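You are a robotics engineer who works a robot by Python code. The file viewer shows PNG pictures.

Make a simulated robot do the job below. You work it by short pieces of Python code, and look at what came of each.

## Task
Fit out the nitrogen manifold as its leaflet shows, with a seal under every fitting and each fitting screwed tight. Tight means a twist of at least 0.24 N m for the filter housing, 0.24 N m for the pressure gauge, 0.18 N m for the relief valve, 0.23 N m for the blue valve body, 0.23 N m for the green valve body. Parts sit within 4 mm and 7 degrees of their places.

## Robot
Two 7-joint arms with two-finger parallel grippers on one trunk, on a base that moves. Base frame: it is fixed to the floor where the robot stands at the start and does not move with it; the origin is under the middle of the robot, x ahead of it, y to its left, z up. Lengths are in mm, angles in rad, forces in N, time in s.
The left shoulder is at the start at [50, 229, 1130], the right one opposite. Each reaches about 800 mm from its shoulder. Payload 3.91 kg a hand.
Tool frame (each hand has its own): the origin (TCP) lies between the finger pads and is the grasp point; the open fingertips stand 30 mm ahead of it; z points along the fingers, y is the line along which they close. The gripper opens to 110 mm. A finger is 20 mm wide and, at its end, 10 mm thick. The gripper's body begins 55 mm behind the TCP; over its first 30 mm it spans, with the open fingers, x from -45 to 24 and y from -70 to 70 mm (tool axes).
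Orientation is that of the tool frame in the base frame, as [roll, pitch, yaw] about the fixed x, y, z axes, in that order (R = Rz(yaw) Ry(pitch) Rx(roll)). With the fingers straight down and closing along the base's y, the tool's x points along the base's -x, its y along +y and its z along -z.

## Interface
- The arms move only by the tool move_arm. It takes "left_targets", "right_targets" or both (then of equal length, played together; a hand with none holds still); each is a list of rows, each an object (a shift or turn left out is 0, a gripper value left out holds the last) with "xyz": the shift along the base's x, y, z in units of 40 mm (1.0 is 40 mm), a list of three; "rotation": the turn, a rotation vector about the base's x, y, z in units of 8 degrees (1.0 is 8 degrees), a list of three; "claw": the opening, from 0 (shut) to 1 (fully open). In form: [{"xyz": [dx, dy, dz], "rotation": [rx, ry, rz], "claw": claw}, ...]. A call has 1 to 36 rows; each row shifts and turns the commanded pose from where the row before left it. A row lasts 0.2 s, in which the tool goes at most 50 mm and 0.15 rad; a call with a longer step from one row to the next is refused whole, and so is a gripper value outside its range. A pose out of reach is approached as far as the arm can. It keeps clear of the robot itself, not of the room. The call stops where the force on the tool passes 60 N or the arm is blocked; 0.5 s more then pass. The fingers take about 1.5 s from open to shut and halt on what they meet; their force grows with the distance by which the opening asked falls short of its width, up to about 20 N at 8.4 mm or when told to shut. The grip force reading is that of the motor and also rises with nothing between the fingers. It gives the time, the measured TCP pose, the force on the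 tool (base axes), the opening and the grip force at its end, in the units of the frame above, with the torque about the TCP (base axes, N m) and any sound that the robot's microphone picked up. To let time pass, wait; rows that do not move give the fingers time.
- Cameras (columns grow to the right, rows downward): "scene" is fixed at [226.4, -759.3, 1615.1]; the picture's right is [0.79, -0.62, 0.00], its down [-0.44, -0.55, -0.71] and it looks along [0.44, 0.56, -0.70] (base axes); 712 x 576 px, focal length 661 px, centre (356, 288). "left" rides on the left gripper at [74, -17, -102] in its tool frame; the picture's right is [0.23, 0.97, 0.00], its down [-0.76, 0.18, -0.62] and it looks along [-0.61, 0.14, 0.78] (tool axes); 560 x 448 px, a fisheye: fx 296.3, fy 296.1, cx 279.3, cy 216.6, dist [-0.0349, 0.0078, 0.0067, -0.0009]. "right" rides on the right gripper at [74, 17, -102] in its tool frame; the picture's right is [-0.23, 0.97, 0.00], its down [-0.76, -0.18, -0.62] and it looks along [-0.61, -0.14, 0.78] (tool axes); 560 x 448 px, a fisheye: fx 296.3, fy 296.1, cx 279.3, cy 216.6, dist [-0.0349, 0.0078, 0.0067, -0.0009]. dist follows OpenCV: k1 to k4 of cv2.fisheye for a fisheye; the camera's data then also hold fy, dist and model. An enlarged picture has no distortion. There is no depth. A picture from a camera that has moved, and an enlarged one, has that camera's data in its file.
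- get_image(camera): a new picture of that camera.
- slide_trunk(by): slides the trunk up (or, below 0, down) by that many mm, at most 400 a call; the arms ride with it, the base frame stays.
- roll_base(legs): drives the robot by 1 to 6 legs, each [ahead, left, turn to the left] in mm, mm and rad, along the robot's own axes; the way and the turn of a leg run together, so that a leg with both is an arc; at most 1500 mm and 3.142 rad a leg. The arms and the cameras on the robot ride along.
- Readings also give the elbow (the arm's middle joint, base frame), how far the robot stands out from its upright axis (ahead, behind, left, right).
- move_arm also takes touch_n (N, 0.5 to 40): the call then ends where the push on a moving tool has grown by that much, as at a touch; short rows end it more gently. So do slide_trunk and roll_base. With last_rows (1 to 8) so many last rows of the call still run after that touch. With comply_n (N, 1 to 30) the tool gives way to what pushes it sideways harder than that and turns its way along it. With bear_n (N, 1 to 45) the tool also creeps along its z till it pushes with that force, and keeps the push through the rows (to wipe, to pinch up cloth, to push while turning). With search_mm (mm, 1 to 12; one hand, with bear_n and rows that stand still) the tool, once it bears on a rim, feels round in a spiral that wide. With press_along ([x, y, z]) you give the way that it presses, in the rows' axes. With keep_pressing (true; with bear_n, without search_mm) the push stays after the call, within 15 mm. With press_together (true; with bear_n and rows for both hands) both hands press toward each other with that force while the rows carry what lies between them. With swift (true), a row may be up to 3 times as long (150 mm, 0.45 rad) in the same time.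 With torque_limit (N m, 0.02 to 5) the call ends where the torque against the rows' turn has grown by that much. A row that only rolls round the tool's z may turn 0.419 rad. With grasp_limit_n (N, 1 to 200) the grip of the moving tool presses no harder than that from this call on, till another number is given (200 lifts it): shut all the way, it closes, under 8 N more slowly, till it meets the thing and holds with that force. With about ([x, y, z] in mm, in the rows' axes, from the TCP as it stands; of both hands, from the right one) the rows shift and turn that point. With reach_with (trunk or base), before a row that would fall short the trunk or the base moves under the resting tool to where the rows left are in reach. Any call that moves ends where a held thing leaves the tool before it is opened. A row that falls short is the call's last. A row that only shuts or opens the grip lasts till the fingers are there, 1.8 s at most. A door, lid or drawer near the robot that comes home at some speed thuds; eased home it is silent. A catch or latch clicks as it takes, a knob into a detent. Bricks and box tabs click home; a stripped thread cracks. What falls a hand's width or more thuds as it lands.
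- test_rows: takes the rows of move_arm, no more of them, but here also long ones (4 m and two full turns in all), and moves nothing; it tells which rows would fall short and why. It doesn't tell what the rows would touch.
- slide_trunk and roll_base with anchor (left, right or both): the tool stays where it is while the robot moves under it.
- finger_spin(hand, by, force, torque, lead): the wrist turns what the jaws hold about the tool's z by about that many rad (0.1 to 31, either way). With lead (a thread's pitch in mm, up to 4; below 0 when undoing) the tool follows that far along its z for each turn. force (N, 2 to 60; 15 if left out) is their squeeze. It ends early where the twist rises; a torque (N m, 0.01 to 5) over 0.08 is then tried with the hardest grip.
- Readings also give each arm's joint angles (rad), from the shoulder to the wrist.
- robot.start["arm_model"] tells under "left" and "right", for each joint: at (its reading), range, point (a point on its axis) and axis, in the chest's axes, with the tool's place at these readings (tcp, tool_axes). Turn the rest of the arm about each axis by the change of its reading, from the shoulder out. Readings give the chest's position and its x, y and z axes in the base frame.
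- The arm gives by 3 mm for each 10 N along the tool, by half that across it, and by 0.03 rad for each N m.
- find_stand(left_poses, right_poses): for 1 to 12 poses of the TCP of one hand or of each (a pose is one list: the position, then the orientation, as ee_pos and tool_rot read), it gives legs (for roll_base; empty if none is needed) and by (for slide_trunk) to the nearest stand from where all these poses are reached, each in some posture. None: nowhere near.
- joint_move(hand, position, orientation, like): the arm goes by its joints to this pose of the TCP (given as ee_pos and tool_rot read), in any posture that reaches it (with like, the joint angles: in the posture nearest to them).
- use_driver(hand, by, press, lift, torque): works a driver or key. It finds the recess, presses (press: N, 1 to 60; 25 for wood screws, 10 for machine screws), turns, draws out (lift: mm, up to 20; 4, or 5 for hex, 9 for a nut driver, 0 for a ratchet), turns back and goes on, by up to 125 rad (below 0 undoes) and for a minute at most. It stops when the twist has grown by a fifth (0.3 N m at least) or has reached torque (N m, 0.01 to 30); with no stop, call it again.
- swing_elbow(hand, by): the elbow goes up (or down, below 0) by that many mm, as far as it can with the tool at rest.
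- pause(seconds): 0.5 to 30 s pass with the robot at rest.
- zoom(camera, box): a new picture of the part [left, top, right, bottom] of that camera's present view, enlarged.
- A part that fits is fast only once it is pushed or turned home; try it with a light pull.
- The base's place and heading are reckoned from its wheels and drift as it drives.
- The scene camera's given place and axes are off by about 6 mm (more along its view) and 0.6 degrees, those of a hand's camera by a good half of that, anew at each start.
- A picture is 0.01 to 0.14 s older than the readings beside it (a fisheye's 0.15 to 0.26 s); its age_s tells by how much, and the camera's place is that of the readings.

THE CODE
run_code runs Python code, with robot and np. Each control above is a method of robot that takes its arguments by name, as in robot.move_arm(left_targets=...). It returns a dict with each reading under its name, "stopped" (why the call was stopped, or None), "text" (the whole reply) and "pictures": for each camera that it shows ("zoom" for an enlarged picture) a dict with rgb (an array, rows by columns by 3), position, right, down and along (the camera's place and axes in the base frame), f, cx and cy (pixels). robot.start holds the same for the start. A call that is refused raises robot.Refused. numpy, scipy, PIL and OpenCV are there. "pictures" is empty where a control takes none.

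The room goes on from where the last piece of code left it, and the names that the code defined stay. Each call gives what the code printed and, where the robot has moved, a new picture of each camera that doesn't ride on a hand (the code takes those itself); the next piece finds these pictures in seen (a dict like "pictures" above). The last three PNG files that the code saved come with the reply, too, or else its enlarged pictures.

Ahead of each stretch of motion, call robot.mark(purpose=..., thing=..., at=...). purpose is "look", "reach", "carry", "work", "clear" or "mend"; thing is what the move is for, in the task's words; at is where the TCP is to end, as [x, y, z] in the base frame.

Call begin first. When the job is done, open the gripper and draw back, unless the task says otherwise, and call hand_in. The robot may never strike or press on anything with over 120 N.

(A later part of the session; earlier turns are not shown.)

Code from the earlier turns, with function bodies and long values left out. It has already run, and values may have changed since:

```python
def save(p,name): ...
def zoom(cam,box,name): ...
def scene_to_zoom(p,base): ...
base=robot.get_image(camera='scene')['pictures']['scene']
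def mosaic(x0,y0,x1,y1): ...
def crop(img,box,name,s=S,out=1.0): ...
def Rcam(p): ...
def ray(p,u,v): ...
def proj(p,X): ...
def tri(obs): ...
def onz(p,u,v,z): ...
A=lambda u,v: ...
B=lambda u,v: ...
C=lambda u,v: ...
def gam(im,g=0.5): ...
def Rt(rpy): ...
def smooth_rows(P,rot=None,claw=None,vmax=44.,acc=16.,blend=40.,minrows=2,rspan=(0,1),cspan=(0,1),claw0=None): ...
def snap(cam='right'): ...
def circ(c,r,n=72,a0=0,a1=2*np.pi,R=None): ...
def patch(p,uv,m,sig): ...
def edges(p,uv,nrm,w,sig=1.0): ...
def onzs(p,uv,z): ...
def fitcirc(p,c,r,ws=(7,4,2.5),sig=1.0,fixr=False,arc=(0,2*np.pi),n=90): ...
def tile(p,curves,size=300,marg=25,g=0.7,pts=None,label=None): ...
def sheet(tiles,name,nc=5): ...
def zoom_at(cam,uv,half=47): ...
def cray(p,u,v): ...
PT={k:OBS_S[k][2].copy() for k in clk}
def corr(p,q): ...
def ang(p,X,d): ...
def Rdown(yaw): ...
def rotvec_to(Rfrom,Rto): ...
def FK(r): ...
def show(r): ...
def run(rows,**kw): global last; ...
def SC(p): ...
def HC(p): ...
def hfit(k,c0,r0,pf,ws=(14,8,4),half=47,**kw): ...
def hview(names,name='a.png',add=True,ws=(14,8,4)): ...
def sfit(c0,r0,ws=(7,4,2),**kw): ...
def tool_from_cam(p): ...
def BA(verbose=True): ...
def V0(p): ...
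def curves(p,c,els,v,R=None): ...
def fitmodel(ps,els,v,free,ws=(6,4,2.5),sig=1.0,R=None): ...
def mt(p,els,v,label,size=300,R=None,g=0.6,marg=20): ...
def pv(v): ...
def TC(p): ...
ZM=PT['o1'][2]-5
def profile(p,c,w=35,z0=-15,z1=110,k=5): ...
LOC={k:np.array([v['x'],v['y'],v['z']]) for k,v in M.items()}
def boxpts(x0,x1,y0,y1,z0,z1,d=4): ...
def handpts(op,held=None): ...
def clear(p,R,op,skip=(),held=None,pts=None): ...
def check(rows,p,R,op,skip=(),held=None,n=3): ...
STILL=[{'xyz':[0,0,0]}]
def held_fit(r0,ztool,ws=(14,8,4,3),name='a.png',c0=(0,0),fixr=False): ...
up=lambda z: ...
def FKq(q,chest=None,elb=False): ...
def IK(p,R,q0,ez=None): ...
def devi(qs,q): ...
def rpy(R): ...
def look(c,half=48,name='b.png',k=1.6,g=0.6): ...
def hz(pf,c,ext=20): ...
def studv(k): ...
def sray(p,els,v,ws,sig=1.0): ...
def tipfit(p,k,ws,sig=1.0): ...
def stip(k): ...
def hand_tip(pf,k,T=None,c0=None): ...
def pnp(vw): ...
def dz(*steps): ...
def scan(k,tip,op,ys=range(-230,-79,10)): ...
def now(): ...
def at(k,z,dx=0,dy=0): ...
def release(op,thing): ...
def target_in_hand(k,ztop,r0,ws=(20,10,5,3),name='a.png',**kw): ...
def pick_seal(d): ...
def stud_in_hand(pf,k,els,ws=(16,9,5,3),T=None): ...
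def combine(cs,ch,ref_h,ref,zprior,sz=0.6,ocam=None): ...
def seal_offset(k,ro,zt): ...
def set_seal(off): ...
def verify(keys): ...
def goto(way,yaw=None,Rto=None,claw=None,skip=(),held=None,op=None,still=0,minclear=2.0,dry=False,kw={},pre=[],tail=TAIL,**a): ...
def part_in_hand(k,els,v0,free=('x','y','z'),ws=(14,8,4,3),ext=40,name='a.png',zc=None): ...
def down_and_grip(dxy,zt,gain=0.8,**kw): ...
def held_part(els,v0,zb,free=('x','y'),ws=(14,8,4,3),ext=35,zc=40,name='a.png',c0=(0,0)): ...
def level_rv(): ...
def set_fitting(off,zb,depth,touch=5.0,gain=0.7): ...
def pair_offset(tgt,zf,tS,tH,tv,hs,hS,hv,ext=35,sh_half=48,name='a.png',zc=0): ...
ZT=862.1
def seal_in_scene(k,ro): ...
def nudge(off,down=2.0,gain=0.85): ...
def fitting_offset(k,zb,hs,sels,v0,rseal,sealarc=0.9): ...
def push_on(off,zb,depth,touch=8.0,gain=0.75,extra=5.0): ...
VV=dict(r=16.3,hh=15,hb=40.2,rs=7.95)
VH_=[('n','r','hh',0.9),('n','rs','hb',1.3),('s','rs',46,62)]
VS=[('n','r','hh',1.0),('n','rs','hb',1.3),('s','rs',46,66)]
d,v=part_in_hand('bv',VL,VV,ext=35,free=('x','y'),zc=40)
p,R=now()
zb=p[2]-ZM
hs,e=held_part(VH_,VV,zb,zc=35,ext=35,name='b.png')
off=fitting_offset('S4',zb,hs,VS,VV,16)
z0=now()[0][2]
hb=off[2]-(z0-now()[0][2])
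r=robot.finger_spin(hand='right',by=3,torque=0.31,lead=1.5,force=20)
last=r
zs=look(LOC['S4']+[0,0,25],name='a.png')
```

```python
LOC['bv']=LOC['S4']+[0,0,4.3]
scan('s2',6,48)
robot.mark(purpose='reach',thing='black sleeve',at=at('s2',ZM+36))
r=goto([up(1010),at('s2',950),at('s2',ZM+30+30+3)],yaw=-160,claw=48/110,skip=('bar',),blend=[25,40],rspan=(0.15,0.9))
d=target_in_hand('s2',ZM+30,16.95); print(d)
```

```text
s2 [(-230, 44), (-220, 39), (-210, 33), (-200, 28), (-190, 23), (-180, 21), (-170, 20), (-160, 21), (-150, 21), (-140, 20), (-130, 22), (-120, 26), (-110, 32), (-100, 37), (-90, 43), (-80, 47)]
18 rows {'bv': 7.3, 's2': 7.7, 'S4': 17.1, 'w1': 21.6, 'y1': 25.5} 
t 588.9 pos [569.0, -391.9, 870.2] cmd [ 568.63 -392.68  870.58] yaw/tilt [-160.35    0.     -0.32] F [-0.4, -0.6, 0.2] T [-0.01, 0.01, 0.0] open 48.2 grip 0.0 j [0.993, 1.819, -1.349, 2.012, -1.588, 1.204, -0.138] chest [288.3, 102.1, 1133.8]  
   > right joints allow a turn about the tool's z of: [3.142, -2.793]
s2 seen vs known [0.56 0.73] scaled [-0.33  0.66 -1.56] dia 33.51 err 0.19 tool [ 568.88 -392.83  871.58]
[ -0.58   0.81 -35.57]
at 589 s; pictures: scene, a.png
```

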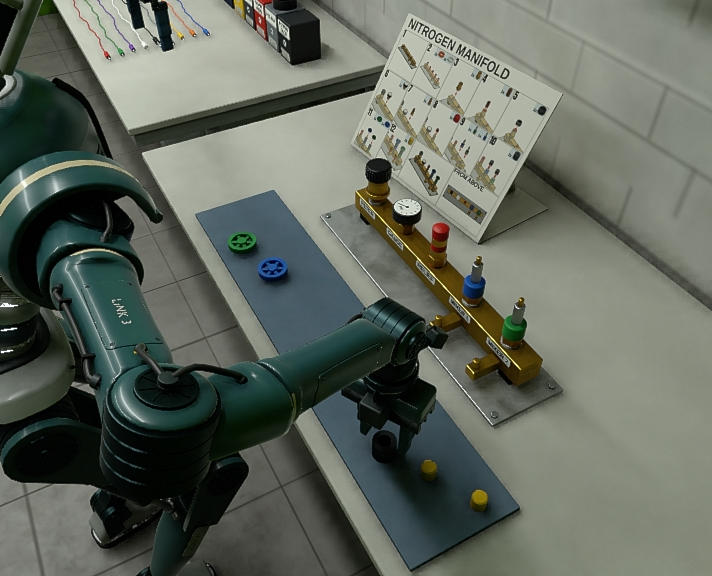

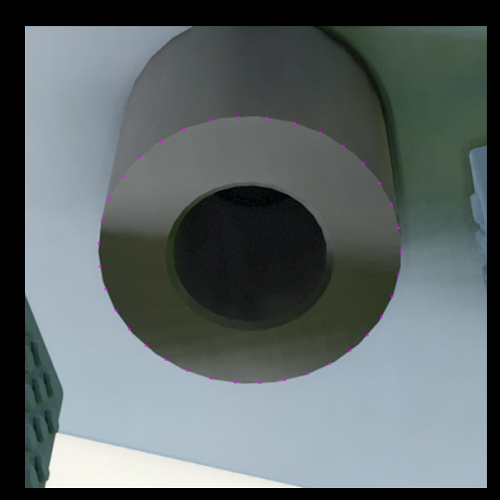

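```python
T=[]; STEM={}
for k in ['gv','bv']:
    ps=SC(zoom_at('scene',proj(SC(base),LOC[k]+[0,0,60])[0],48)); els=[('s','rs',46,70),('n','rs','hb',1.3),('n','rp','hs',1.2),('s','rp',79,84),('b','rp-0.5','h-0.6',0.8)]
    v=fitmodel([ps],els,{**VV,'rp':3.9,'hs':76,'h':88.5,'x':LOC[k][0],'y':LOC[k][1],'z':LOC[k][2]},['x','y'],ws=(4,3)); v=fitmodel([ps],els,v,['x','y','rp','rs'],ws=(3,2))
    for nm,e2 in (('hs',els[2:3]),('h',els[4:])): v[nm]=fitmodel([ps],e2,v,[nm],ws=(5,3,2))[nm]
    print(k,pv(v),np.array([v['x'],v['y']])-LOC[k][:2]); T.append(mt(ps,els,v,k,size=600,marg=30)); STEM[k]=v
sheet(T,'c.png',2)
r=down_and_grip(d[:2],ZM+36.5,gain=0.7); p,R=now(); zb=p[2]-ZM; print(p,zb)
hc,dia,e=held_fit(16.95,zb-30,name='b.png'); print(hc,dia,e); hs=np.array([hc[0],hc[1],zb])
assert 30<last['right_opening']<36
ZP=LOC['gv'][2]+89
robot.mark(purpose='carry',thing='black sleeve onto the green valve stem',at=at('S5',LOC['gv'][2]+40+zb))
r=goto([up(960),at('S5',ZP+38+zb),at('S5',ZP+1+zb)],yaw=-145,skip=('s2',),held=(17,zb),blend=[60,16],minclear=0.5)
SLS=[('f',16.95,30),('n',16.9,0,0.9)]; STH=[('n','r','hh',1.0),('s','r',18,34),('n','rs','hb',1.3)]
off=pair_offset(LOC['gv'],35,None,STH,VV,hs,SLS,{},zc=62)
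```

```text
gv {'r': 16.3, 'hh': 15.0, 'hb': 40.2, 'rs': 7.95, 'rp': 3.95, 'hs': 75.59, 'h': 88.5, 'x': 818.7, 'y': -388.83, 'z': 866.4, 'err': 0.23} [-0.25 -0.09]
bv {'r': 16.3, 'hh': 15.0, 'hb': 40.2, 'rs': 7.93, 'rp': 3.92, 'hs': 75.58, 'h': 88.53, 'x': 834.57, 'y': -289.88, 'z': 866.4, 'err': 0.19} [-0.14 -0.07]
t 590.9 pos [569.4, -390.3, 844.8] cmd [ 568.43 -391.94  844.08] yaw/tilt [-160.35   -0.06    0.44] F [0.4, 0.3, -0.6] T [-0.02, -0.04, -0.01] open 31.6 grip 20.1 j [0.953, 1.784, -1.393, 1.997, -1.642, 1.131, -0.106] chest [288.3, 102.1, 1133.8]  
   > right joints allow a turn about the tool's z of: [2.967, -2.793]
[ 569.39 -391.18  844.42] 36.83834504545587
[-0.86 -0.09  6.84] 33.96389996593053 0.2537153553440875
16 rows {'gv': 5.0, 'y1': 32.1, 'bv': 70.3, 'S5': 77.1, 'w3': 88.8} 
t 594.2 pos [818.2, -389.1, 992.5] cmd [ 818.95 -388.74  993.24] yaw/tilt [-145.05    0.23   -0.15] F [-0.1, -1.2, 0.9] T [-0.06, -0.01, -0.03] open 31.6 grip 20.5 j [1.36, 0.956, -1.005, 1.037, -1.88, 1.838, -0.611] chest [289.3, 104.6, 1139.8]  
   > right joints allow a turn about the tool's z of: [3.665, -2.269]
scene [-0.   -2.44] 0.24 0 target in scene [0. 0.] | hand [-0.89 -2.37] 0.53 | reading [-1.16 -0.79 90.01] | best [-0.51 -2.52 90.98] [-0.6   0.81  0.71 -0.7   0.64 -1.74  0.97]
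at 594 s; pictures: scene, c.png, b.png, a.png
```

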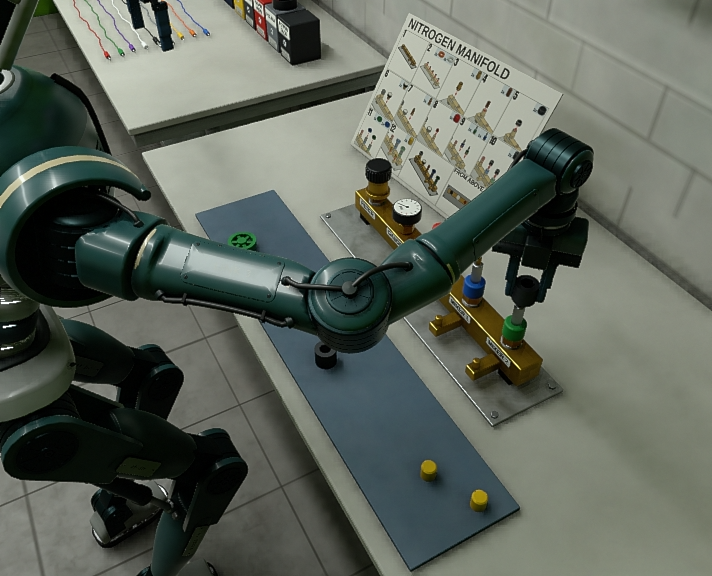

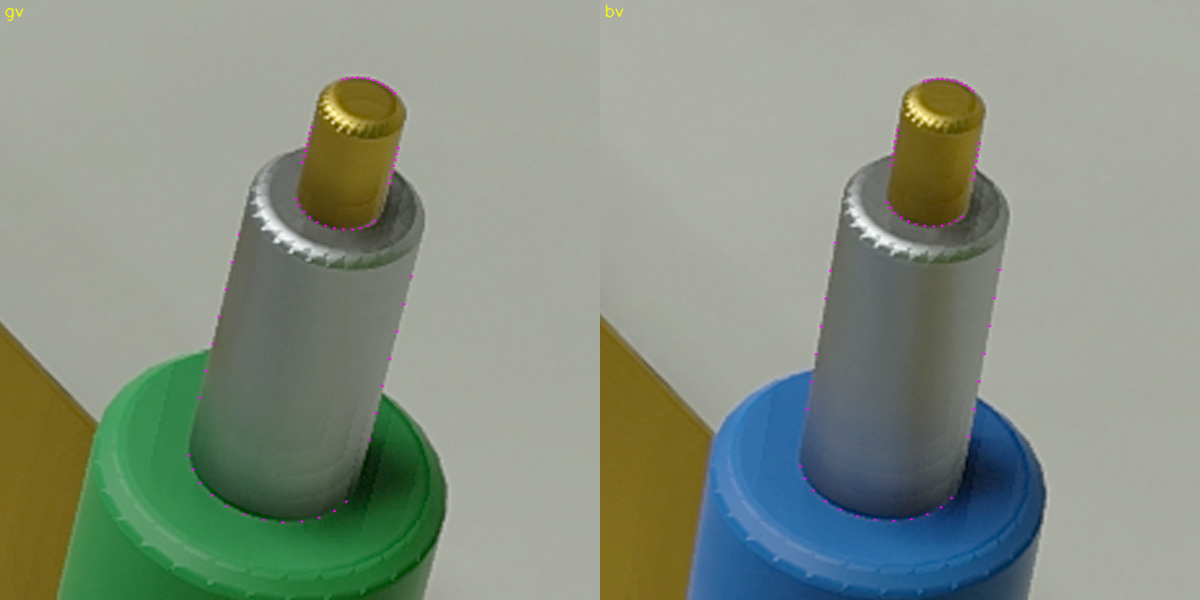

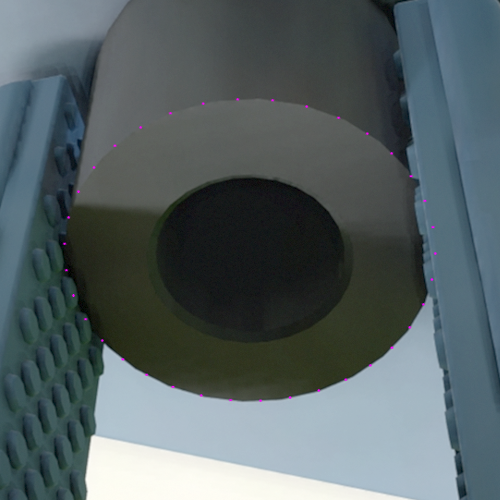

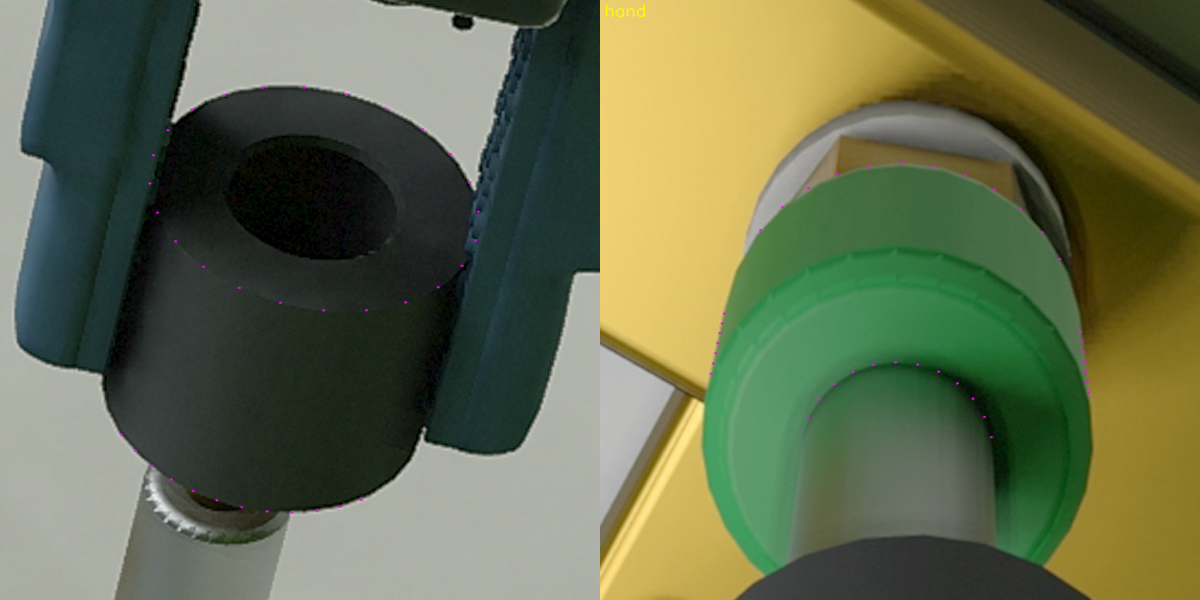

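```python
for k in ['gv','bv']: LOC[k][:2]=[STEM[k]['x'],STEM[k]['y']]
def approach(off,zb,down,gain=0.8):
    rv,p,R=level_rv(); rv*=0.7; dxy=-gain*off[:2]-np.cross(rv,R@np.array([0,0,zb]))[:2]
    return run([{'xyz':[dxy[0]/40,dxy[1]/40,-0.2*down/40],'rotation':(rv/np.radians(8)).tolist()}]+dz(-0.4*down,-0.3*down,-0.1*down,0))
r=approach(off+[0.25,0.1,0],zb,11)
off=pair_offset(LOC['gv'],35,None,STH,VV,hs,SLS,{},zc=55)
```

```text
t 595.3 pos [817.9, -386.8, 982.0] cmd [ 819.2  -386.69  982.24] yaw/tilt [-145.05    0.23   -0.15] F [-0.5, -0.4, 0.6] T [-0.01, 0.03, 0.01] open 31.6 grip 20.2 j [1.333, 0.962, -1.005, 1.051, -1.874, 1.815, -0.6] chest [289.3, 104.7, 1139.8]  
   > right joints allow a turn about the tool's z of: [3.665, -2.269]
scene [0.99 0.52] 0.28 0 target in scene [0. 0.] | hand [-1.19 -0.43] 0.65 | reading [-1.42  1.55 78.65] | best [-0.46 -0.25 79.81] [-0.45  0.46  0.39 -0.15  0.96 -1.8   1.16]
at 595 s; pictures: scene, a.png
```

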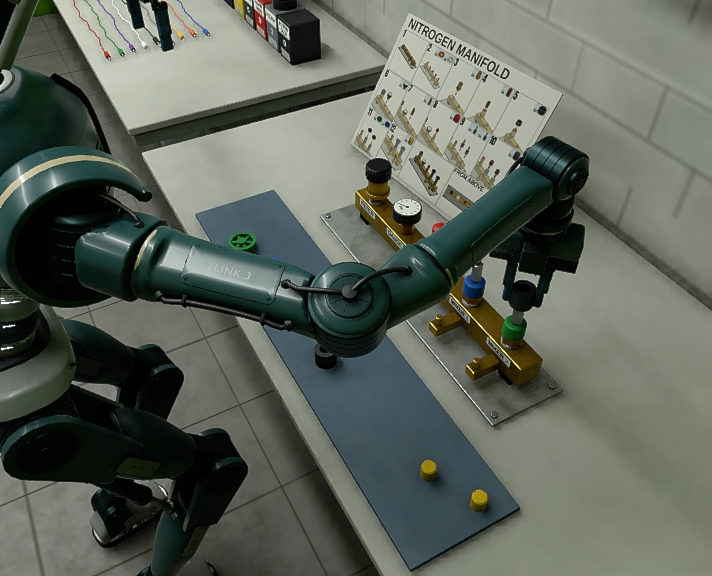

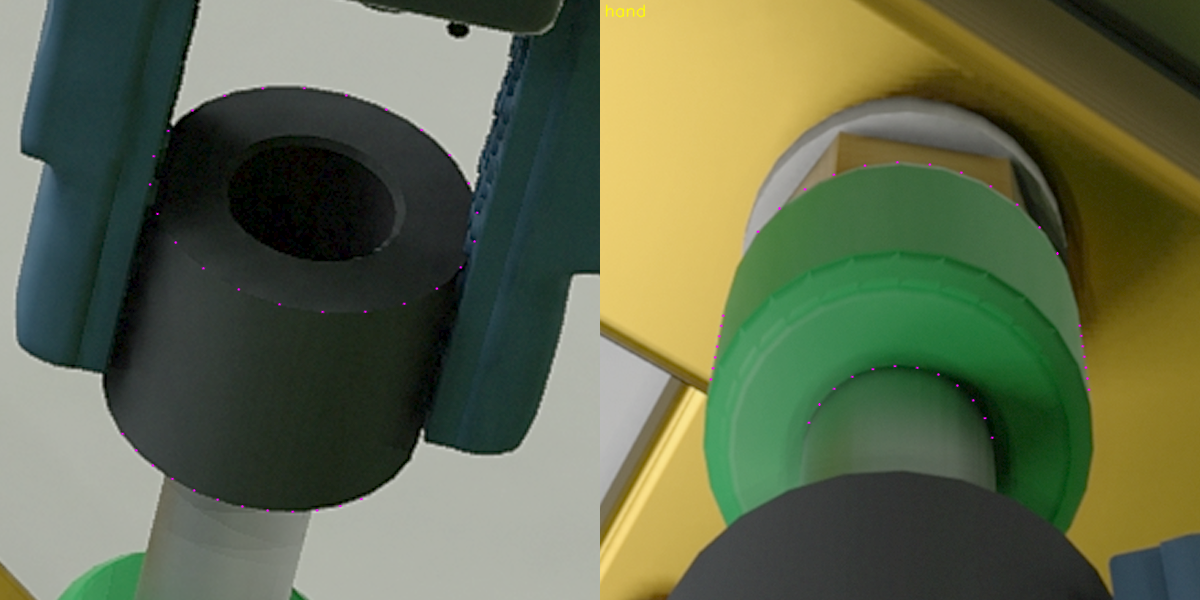

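```python
def slide_sleeve(off):
    p,R=now(); h=off[2]-40.2; mid=h-7-5; n=int(np.ceil(mid/5))
    rows=[{'xyz':[-0.6*off[0]/40,-0.6*off[1]/40,-2/40]}]+dz(-2.5,-2.5)+dz(*[-mid/n]*n)+dz(-2.5,-2,-1.5,-1.5,-1.5,-1)+STILL
    r=run(rows,touch_n=6.0); p2=now()[0]; print('went down',round(p[2]-p2[2],1),'of',round(h,1)); return h-(p[2]-p2[2])
rest=slide_sleeve(off); zs=look(LOC['gv']+[0,0,50],name='a.png'); print(held_fit(16.95,zb-30,name=None))
```

```text
t 598.7 pos [818.9, -387.0, 943.0] cmd [ 819.47 -386.54  937.63] yaw/tilt [-145.05    0.23   -0.15] F [-0.9, 0.6, 0.5] T [-0.03, -0.01, 0.04] open 31.6 grip 20.0 j [1.253, 0.969, -1.014, 1.061, -1.868, 1.731, -0.595] chest [289.2, 104.7, 1139.7] STOP stopped in row 15 (right hand): the force on the tool changed by as much as was asked; the commanded pose now lies on the row's line, as far along as the tool got
   > right joints allow a turn about the tool's z of: [3.665, -2.269]
   > stopped in row 15 (right hand): the force on the tool changed by as much as was asked; the commanded pose now lies on the row's line, as far along as the tool got
went down 39.1 of 39.6
(array([-0.84, -0.08,  6.84]), np.float64(33.949250513077864), np.float64(0.36965124802031346))
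at 599 s; pictures: scene, a.png
```

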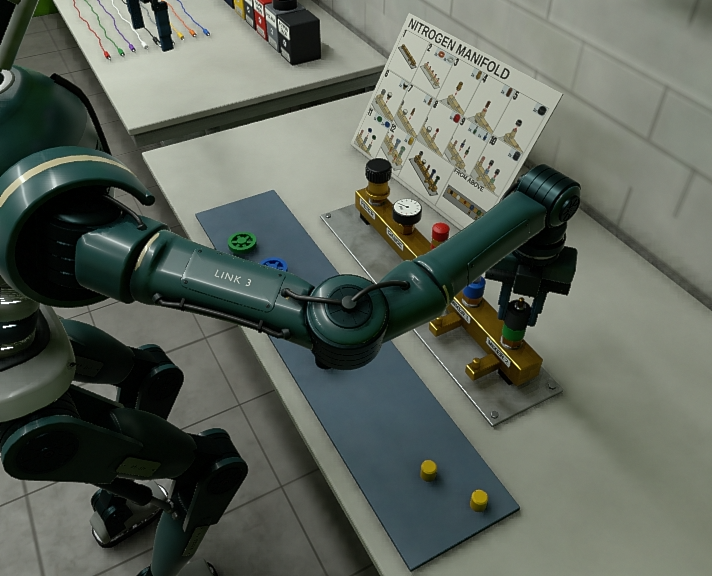

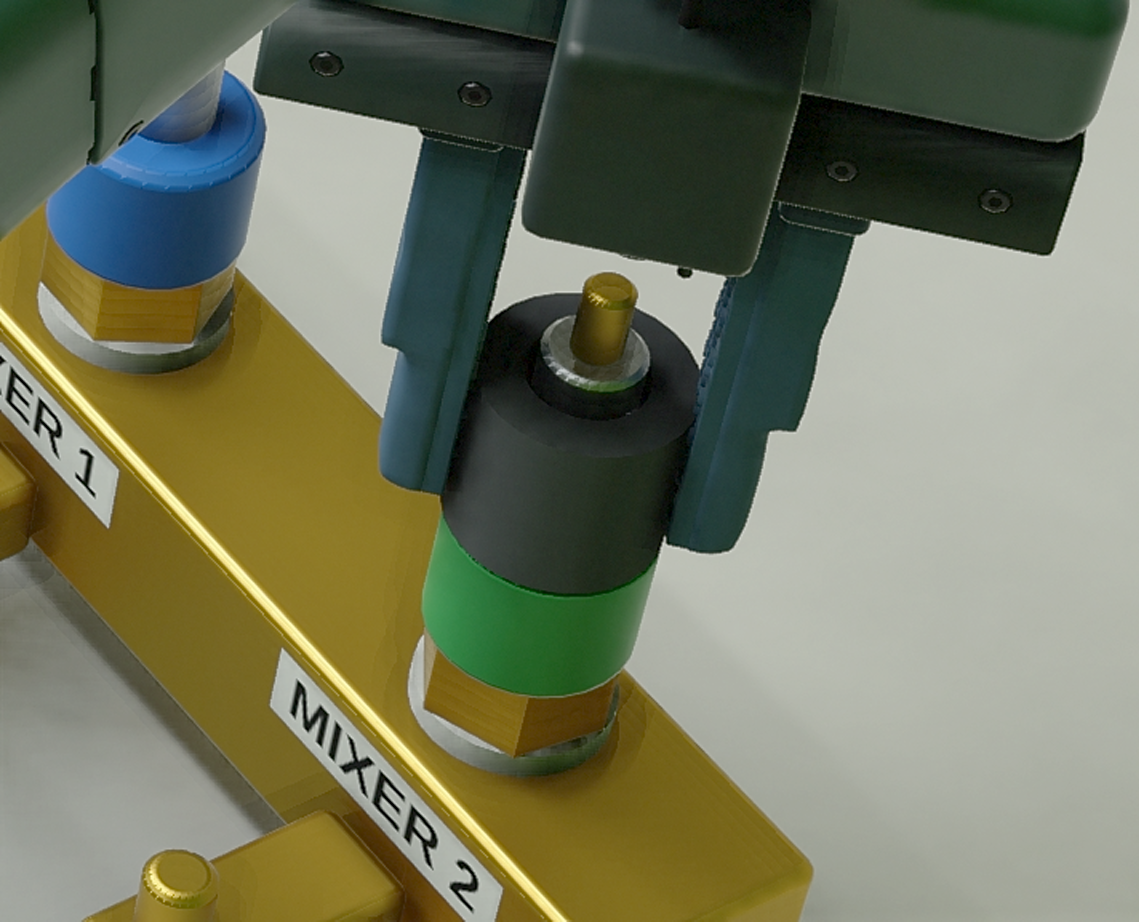

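```python
LOC['s2']=LOC['gv']+[0,0,40.2]
release(48,'black sleeve')
robot.mark(purpose='reach',thing='second black sleeve',at=at('s1',ZM+36))
r=goto([up(1005),at('s1',945),at('s1',ZM+30+30+3)],yaw=-145,claw=48/110,skip=('bar',),blend=[22,40])
d=target_in_hand('s1',ZM+30,16.95); print(d)
```

```text
t 599.3 pos [818.8, -387.0, 942.9] cmd [ 819.47 -386.54  937.63] yaw/tilt [-145.05    0.23   -0.15] F [-0.6, -0.6, -0.8] T [0.0, -0.02, 0.01] open 47.5 grip 0.1 j [1.253, 0.969, -1.014, 1.063, -1.868, 1.731, -0.595] chest [289.3, 104.7, 1139.8]  
   > right joints allow a turn about the tool's z of: [3.665, -2.269]
17 rows {'s2': 5.6, 's1': 7.7, 'gv': 10.2, 'S5': 38.8, 'w3': 48.5} 
t 602.9 pos [602.3, -209.9, 870.9] cmd [ 601.55 -210.29  870.58] yaw/tilt [-145.05    0.11   -0.15] F [0.5, 0.5, 0.0] T [0.03, -0.01, -0.01] open 47.5 grip 0.1 j [0.824, 1.389, -1.059, 2.297, -1.813, 1.484, 0.269] chest [287.8, 103.6, 1132.3]  
   > right joints allow a turn about the tool's z of: [2.618, -3.142]
s1 seen vs known [1.52 0.86] scaled [ 1.01  0.67 -0.95] dia 33.66 err 0.22 tool [ 603.41 -210.53  870.48]
[ -0.84   0.91 -33.85]
at 603 s; pictures: scene, a.png
```

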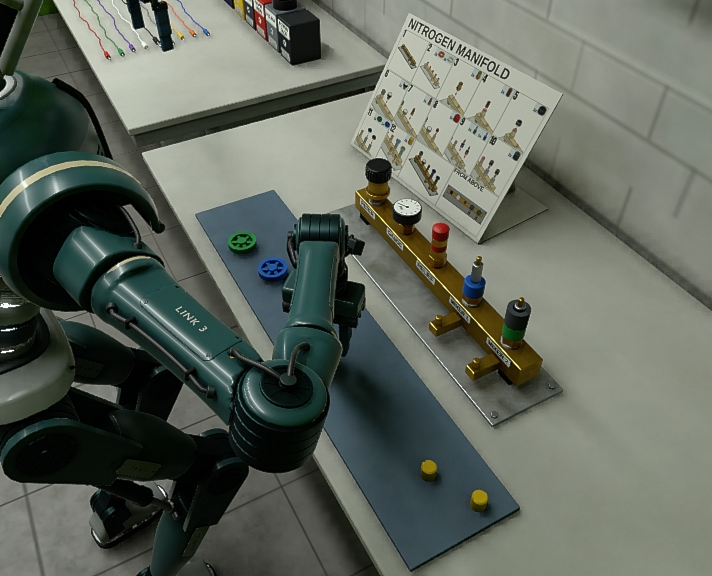

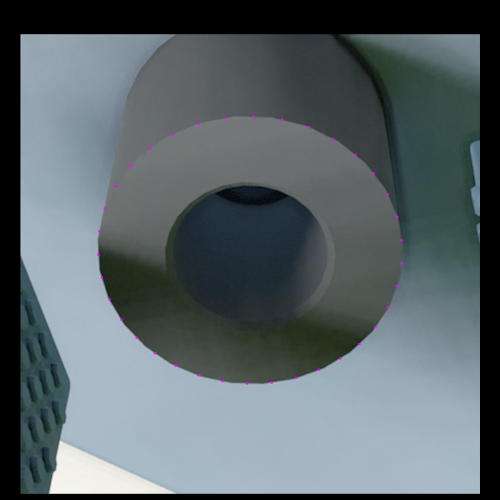

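```python
r=down_and_grip(d[:2],ZM+36.5,gain=0.7); p,R=now(); zb=p[2]-ZM; print(p,zb)
hc,dia,e=held_fit(16.95,zb-30,name='b.png'); print(hc,dia,e); hs=np.array([hc[0],hc[1],zb])
assert 30<last['right_opening']<36
robot.mark(purpose='carry',thing='black sleeve onto the blue valve stem',at=at('S4',LOC['bv'][2]+40+zb))
r=goto([up(960),at('bv',ZP+38+zb),at('bv',ZP+1+zb)],yaw=-142,skip=('s1',),held=(17,zb),blend=[60,16],minclear=0.5)
off=pair_offset(LOC['bv'],35,None,STH,VV,hs,SLS,{},zc=62)
```

```text
t 604.9 pos [600.9, -209.8, 843.6] cmd [ 601.83 -209.42  844.08] yaw/tilt [-144.99   -0.23    0.55] F [0.0, -0.3, 0.8] T [0.01, 0.03, 0.01] open 32.6 grip 19.6 j [0.771, 1.365, -1.098, 2.274, -1.895, 1.438, 0.279] chest [287.8, 103.6, 1132.3]  
   > right joints allow a turn about the tool's z of: [2.618, -3.142]
[ 600.17 -210.05  843.69] 36.114583839789475
[ 0.8  -0.12  6.11] 33.98872558031272 0.3474228579920804
16 rows {'bv': 5.0, 'red': 63.9, 's2': 64.2, 'gv': 70.7, 'rel': 74.7} 
t 608.2 pos [835.6, -289.1, 992.7] cmd [ 834.57 -289.88  992.51] yaw/tilt [-141.9    -0.11   -0.09] F [-1.1, -0.2, -0.3] T [-0.02, 0.0, -0.01] open 32.6 grip 19.5 j [1.459, 0.873, -1.203, 1.196, -1.744, 1.808, -0.38] chest [290.1, 103.4, 1132.3]  
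   > right joints allow a turn about the tool's z of: [3.316, -2.618]
scene [2.98 0.15] 0.23 0 target in scene [0. 0.] | hand [ 1.47 -0.79] 0.44 | reading [ 2.21  0.67 90.12] | best [ 1.98 -0.56 91.56] [-0.25  0.1   0.44  0.22 -0.22 -1.23  1.45]
at 608 s; pictures: scene, b.png, a.png
```

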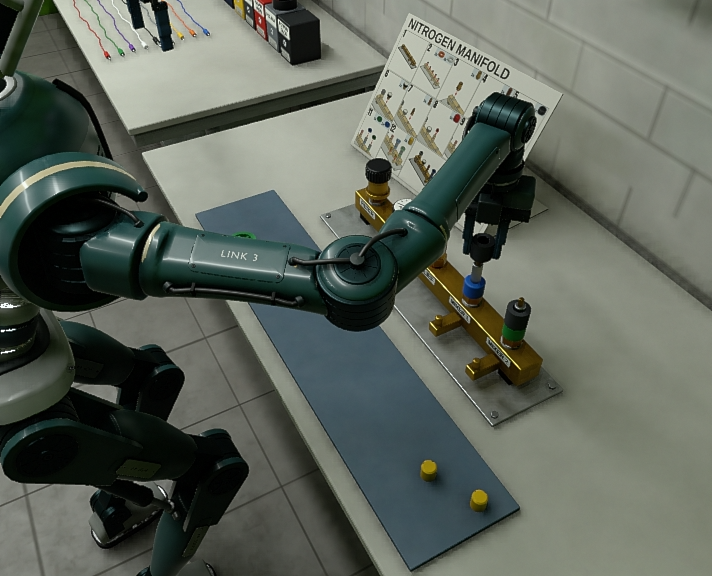

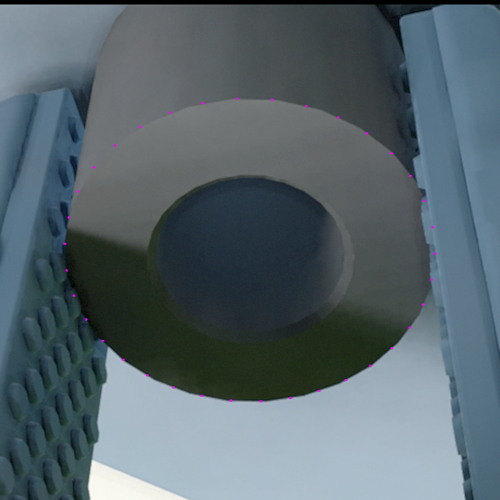

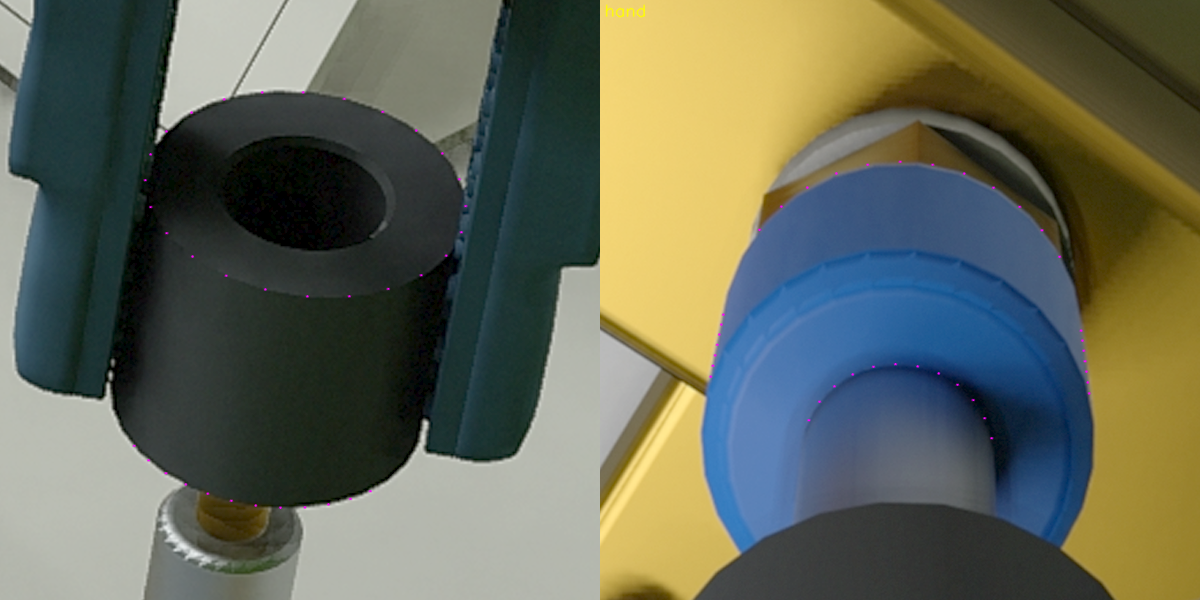

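```python
r=approach(off,zb,11.5)
off=pair_offset(LOC['bv'],35,None,STH,VV,hs,SLS,{},zc=55,name='b.png')
assert np.linalg.norm(off[:2])<1.6
rest=slide_sleeve(off); zs=look(LOC['bv']+[0,0,50],name='a.png'); print(held_fit(16.95,zb-30,name=None))
```

```text
t 609.3 pos [834.3, -288.2, 981.2] cmd [ 832.9  -289.42  981.01] yaw/tilt [-141.9    -0.06   -0.09] F [-0.2, 0.2, -0.3] T [-0.01, 0.02, -0.01] open 32.6 grip 20.1 j [1.436, 0.878, -1.206, 1.208, -1.745, 1.787, -0.374] chest [290.1, 103.4, 1132.3]  
   > right joints allow a turn about the tool's z of: [3.316, -2.618]
scene [1.91 0.87] 0.19 0 target in scene [0. 0.] | hand [0.59 0.35] 0.46 | reading [ 0.67  1.49 78.79] | best [ 1.09  0.4  80.31] [-0.51  0.41  0.64 -0.29  0.42 -1.09  1.52]
t 612.6 pos [833.6, -288.7, 942.5] cmd [ 832.25 -289.65  935.91] yaw/tilt [-141.9    -0.11   -0.09] F [-1.3, 0.3, 0.5] T [0.03, 0.01, -0.03] open 32.6 grip 19.6 j [1.365, 0.89, -1.218, 1.222, -1.758, 1.707, -0.374] chest [289.9, 103.5, 1132.2] STOP stopped in row 14 (right hand): the force on the tool changed by as much as was asked; the commanded pose now lies on the row's line, as far along as the tool got
   > right joints allow a turn about the tool's z of: [3.316, -2.618]
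   > stopped in row 14 (right hand): the force on the tool changed by as much as was asked; the commanded pose now lies on the row's line, as far along as the tool got
went down 39.0 of 40.1
(array([ 0.84, -0.15,  6.11]), np.float64(33.96347015600153), np.float64(0.33033503577887835))
at 613 s; pictures: scene, b.png, a.png
```

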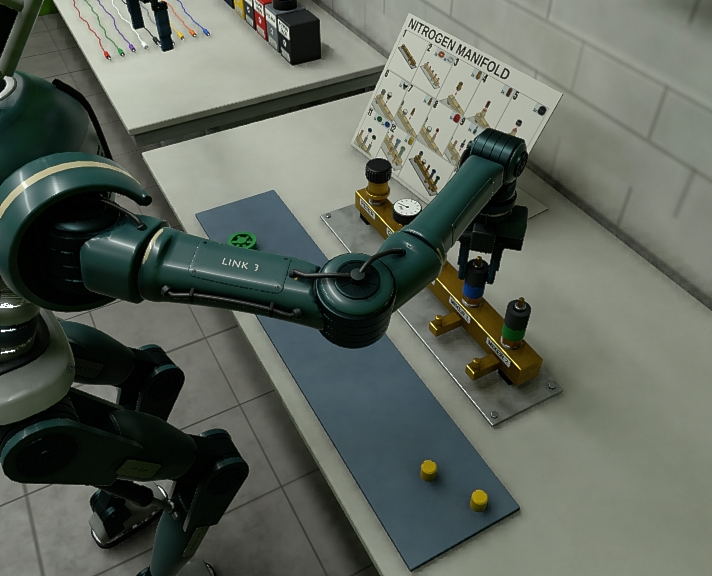

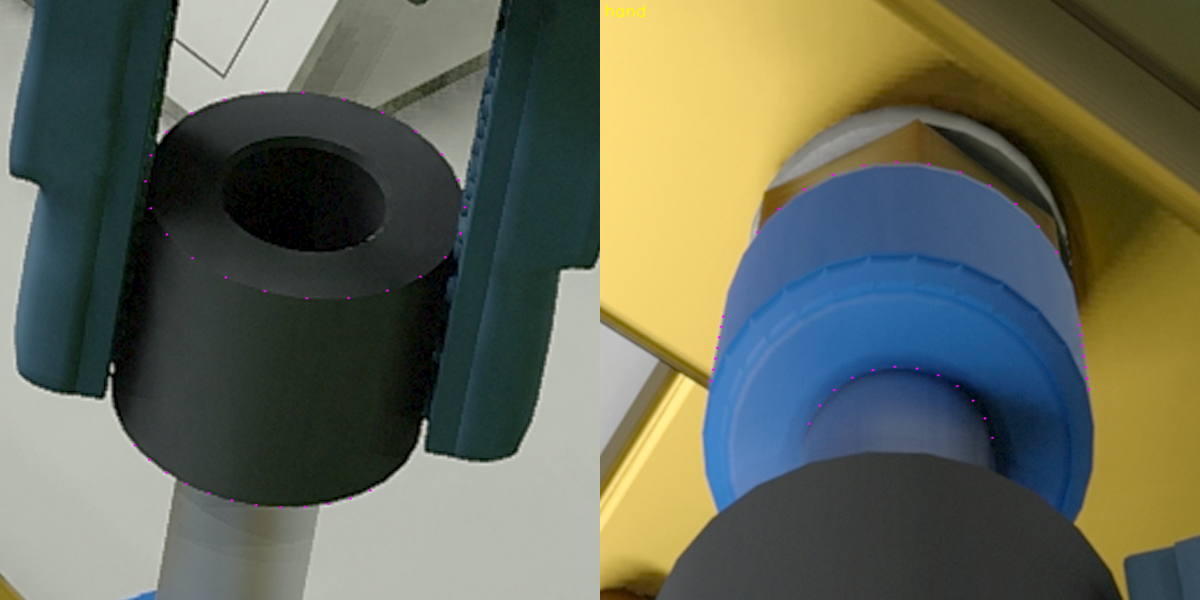

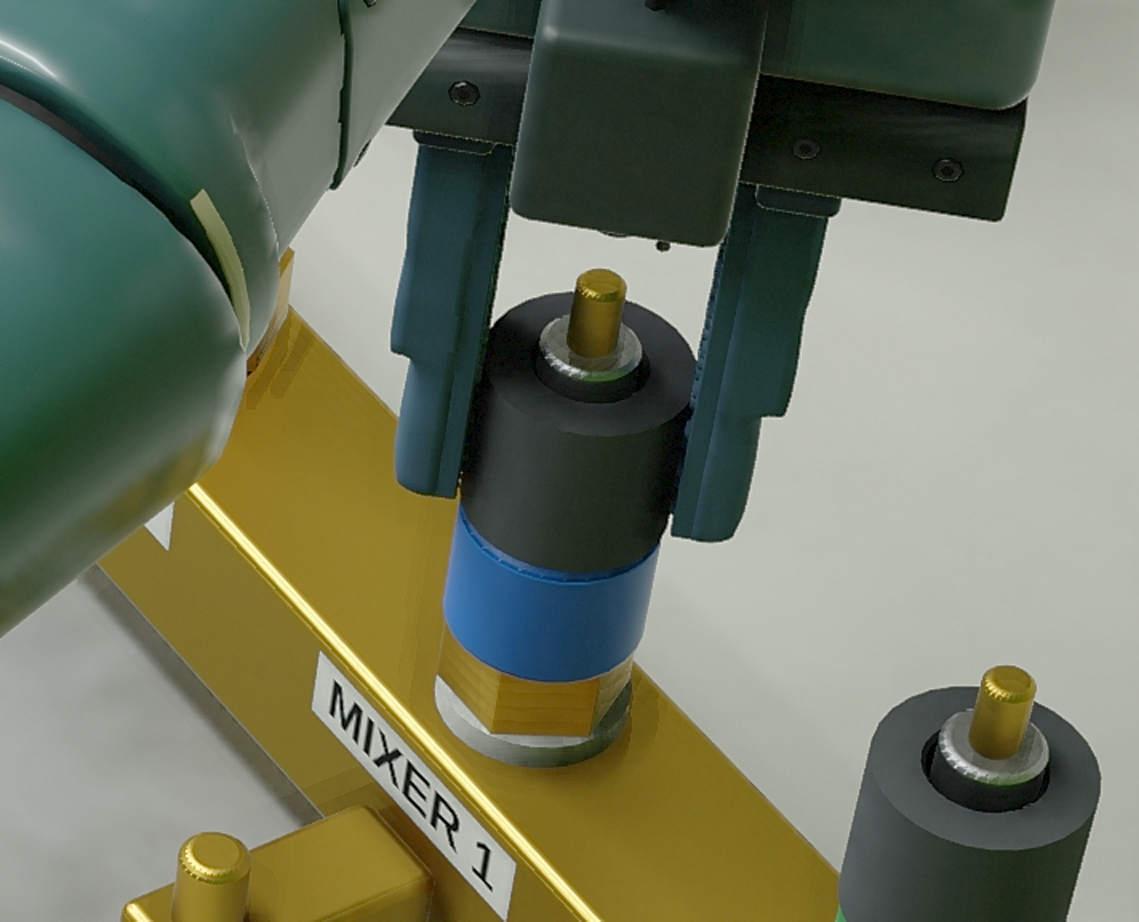

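```python
LOC['s1']=LOC['bv']+[0,0,40.2]
release(50,'black sleeve')
robot.mark(purpose='reach',thing='green handwheel',at=at('gw',ZM+34))
r=goto([up(1005),at('gw',940),at('gw',ZM+18+30+4)],yaw=-165,claw=66/110,skip=('bar',),blend=[22,40],cspan=(0.15,1),minclear=1.0)
d=target_in_hand('gw',PT['gw'][2],25.9); print(d)
```

```text
t 613.2 pos [834.3, -288.6, 940.4] cmd [ 832.25 -289.65  935.91] yaw/tilt [-141.9    -0.11   -0.09] F [-0.5, -0.2, 0.2] T [-0.02, -0.04, 0.02] open 49.6 grip 0.0 j [1.363, 0.89, -1.218, 1.222, -1.759, 1.705, -0.374] chest [290.1, 103.4, 1132.3]  
   > right joints allow a turn about the tool's z of: [3.316, -2.618]
20 rows {'gw': 7.9, 'bv': 12.7, 's1': 15.1, 'bw': 25.9, 'red': 32.8} 
t 617.4 pos [638.9, 104.7, 859.9] cmd [639.06 103.94 859.58] yaw/tilt [-164.76    0.17    0.38] F [0.0, 0.4, -0.1] T [-0.01, -0.03, 0.03] open 65.7 grip 0.0 j [1.265, 0.283, -1.546, 1.894, -1.874, 1.611, 1.33] chest [288.2, 104.0, 1136.0]  
   > right joints allow a turn about the tool's z of: [1.745, -4.363]
gw seen vs known [-1.   -0.06] scaled [-1.41 -0.07 -0.74] dia 51.52 err 0.21 tool [637.58 104.06 860.25]
[  0.07  -0.19 -35.43]
at 617 s; pictures: scene, a.png
```

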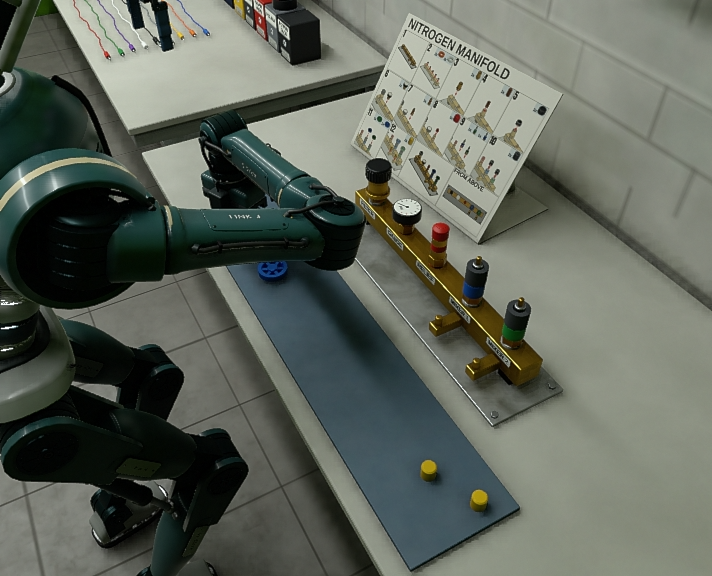

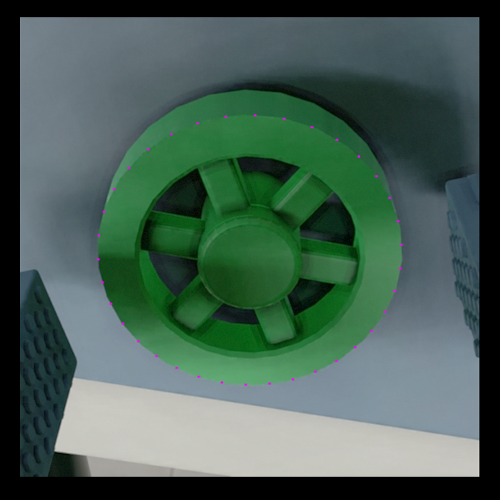

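```python
r=down_and_grip(d[:2],ZM+34.5,gain=0.7); p,R=now(); zb=p[2]-ZM; print(p,zb)
hc,dia,e=held_fit(25.9,zb-18,name='b.png'); print(hc,dia,e); hs=np.array([hc[0],hc[1],zb])
assert 47<last['right_opening']<54
robot.mark(purpose='carry',thing='green handwheel onto the green valve',at=at('gv',LOC['gv'][2]+76+zb))
r=goto([up(950),at('gv',ZP+50+zb),at('gv',ZP+6+zb)],yaw=-145,skip=('gw',),held=(26,zb),blend=[60,22],minclear=3)
WS=[('f',25.9,18)]; WH=[('n','r','hh',1.0),('s','r',18,34)]
off=pair_offset(LOC['gv'],25,None,WH,VV,hs,WS,{},zc=72)
```

```text
t 619.5 pos [638.6, 104.6, 841.6] cmd [638.31 104.48 842.08] yaw/tilt [-164.64    0.     -0.03] F [1.0, -0.3, -0.8] T [-0.01, 0.0, -0.03] open 50.7 grip 19.8 j [1.234, 0.29, -1.571, 1.878, -1.908, 1.576, 1.314] chest [288.3, 104.0, 1136.0]  
   > right joints allow a turn about the tool's z of: [1.92, -4.363]
[638.48 103.83 841.68] 34.102382016369575
[ 0.89 -0.06 16.1 ] 51.803951323807695 0.2546836434689388
22 rows {'gv': 11.2, 's2': 24.8, 'bw': 33.0, 'bv': 39.1, 's1': 50.8} 
t 624.0 pos [818.7, -388.9, 997.8] cmd [ 818.7  -388.83  995.5 ] yaw/tilt [-145.05    0.17   -0.03] F [0.0, -0.4, 0.0] T [-0.01, -0.03, 0.0] open 50.7 grip 19.8 j [1.52, 0.988, -1.286, 1.031, -1.719, 1.763, -0.59] chest [288.4, 103.6, 1136.8]  
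   > right joints allow a turn about the tool's z of: [3.491, -2.269]
scene [ 2.04 -0.65] 0.29 0 target in scene [0. 0.] | hand [ 0.77 -0.85] 0.38 | reading [ 0.42  0.01 96.73] | best [ 1.19 -0.98 96.93] [-0.45  0.72  0.45 -0.78  0.77 -0.99  0.21]
at 624 s; pictures: scene, b.png, a.png
```

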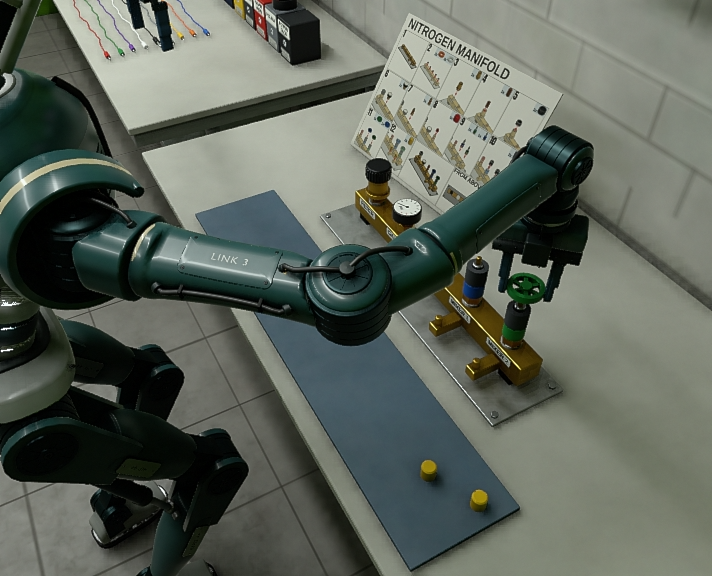

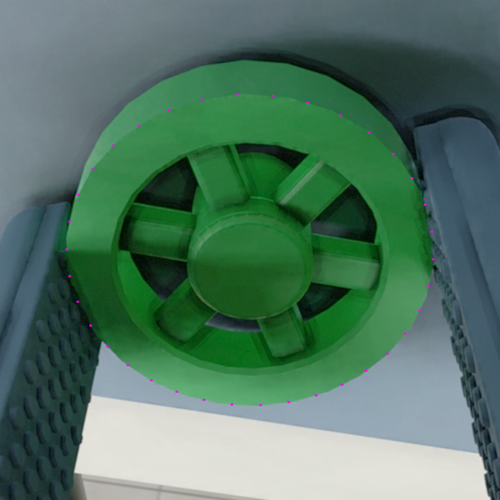

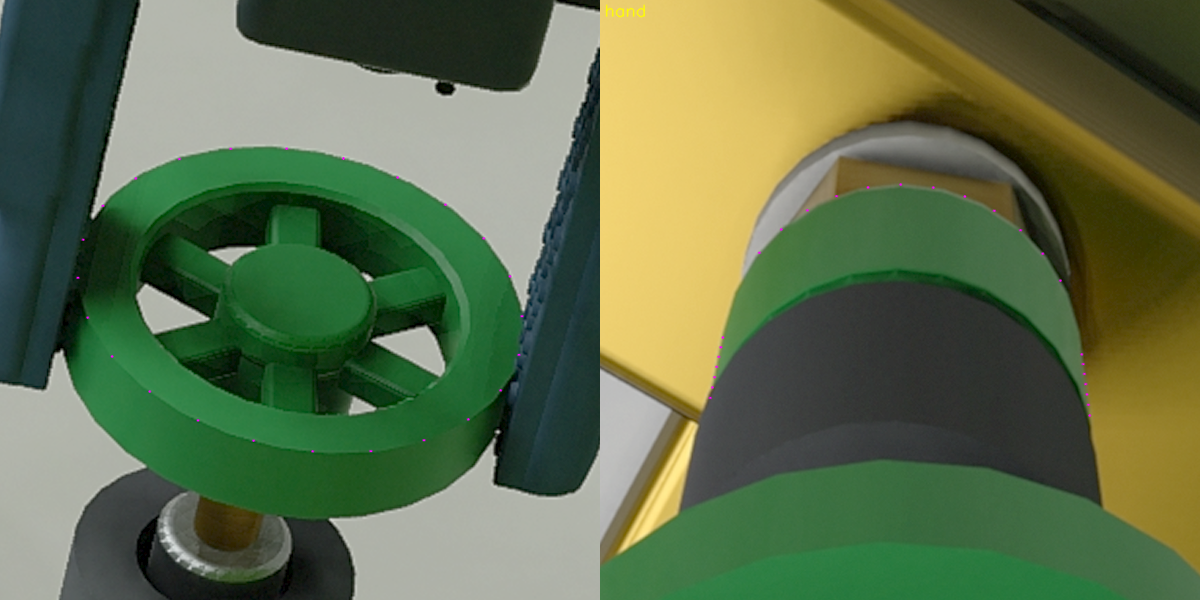

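```python
r=approach(off,zb,5.5)
off=pair_offset(LOC['gv'],25,None,WH,VV,hs,WS,{},zc=70,name='b.png')
assert np.linalg.norm(off[:2])<1.3
r=push_on(off,zb,off[2]-75.6,gain=0.6); zs=look(LOC['gv']+[0,0,70],name='a.png'); print(held_fit(25.9,zb-18,name=None))
```

```text
t 625.1 pos [818.0, -386.1, 990.6] cmd [ 817.75 -387.97  990.  ] yaw/tilt [-145.05    0.17   -0.03] F [-0.2, 0.0, -0.2] T [0.01, 0.0, -0.03] open 50.7 grip 20.1 j [1.508, 0.993, -1.286, 1.044, -1.717, 1.752, -0.581] chest [288.4, 103.7, 1136.8]  
   > right joints allow a turn about the tool's z of: [3.491, -2.443]
scene [1.68 1.04] 0.23 0 target in scene [0. 0.] | hand [0.53 0.13] 0.51 | reading [-0.05  2.59 90.64] | best [ 0.83  0.49 91.45] [-0.09 -0.09 -0.13  0.76  0.87 -2.1   0.8 ]
t 628.0 pos [817.0, -388.3, 976.4] cmd [ 817.25 -388.17  969.16] yaw/tilt [-145.05    0.06    0.09] F [-2.9, 1.8, -0.3] T [-0.05, -0.05, -0.02] open 50.7 grip 19.7 j [1.477, 1.0, -1.29, 1.054, -1.716, 1.721, -0.578] chest [288.1, 103.9, 1136.7] STOP stopped in row 12 (right hand): the force on the tool changed by as much as was asked; the commanded pose now lies on the row's line, as far along as the tool got
   > right joints allow a turn about the tool's z of: [3.491, -2.443]
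   > heard: snap
   > stopped in row 12 (right hand): the force on the tool changed by as much as was asked; the commanded pose now lies on the row's line, as far along as the tool got
went down 15.0 of 15.8 [ 817.21 -388.17  976.19]
(array([ 0.93, -0.13, 16.1 ]), np.float64(51.84004101897137), np.float64(0.28451317745461785))
at 628 s; pictures: scene, b.png, a.png
```

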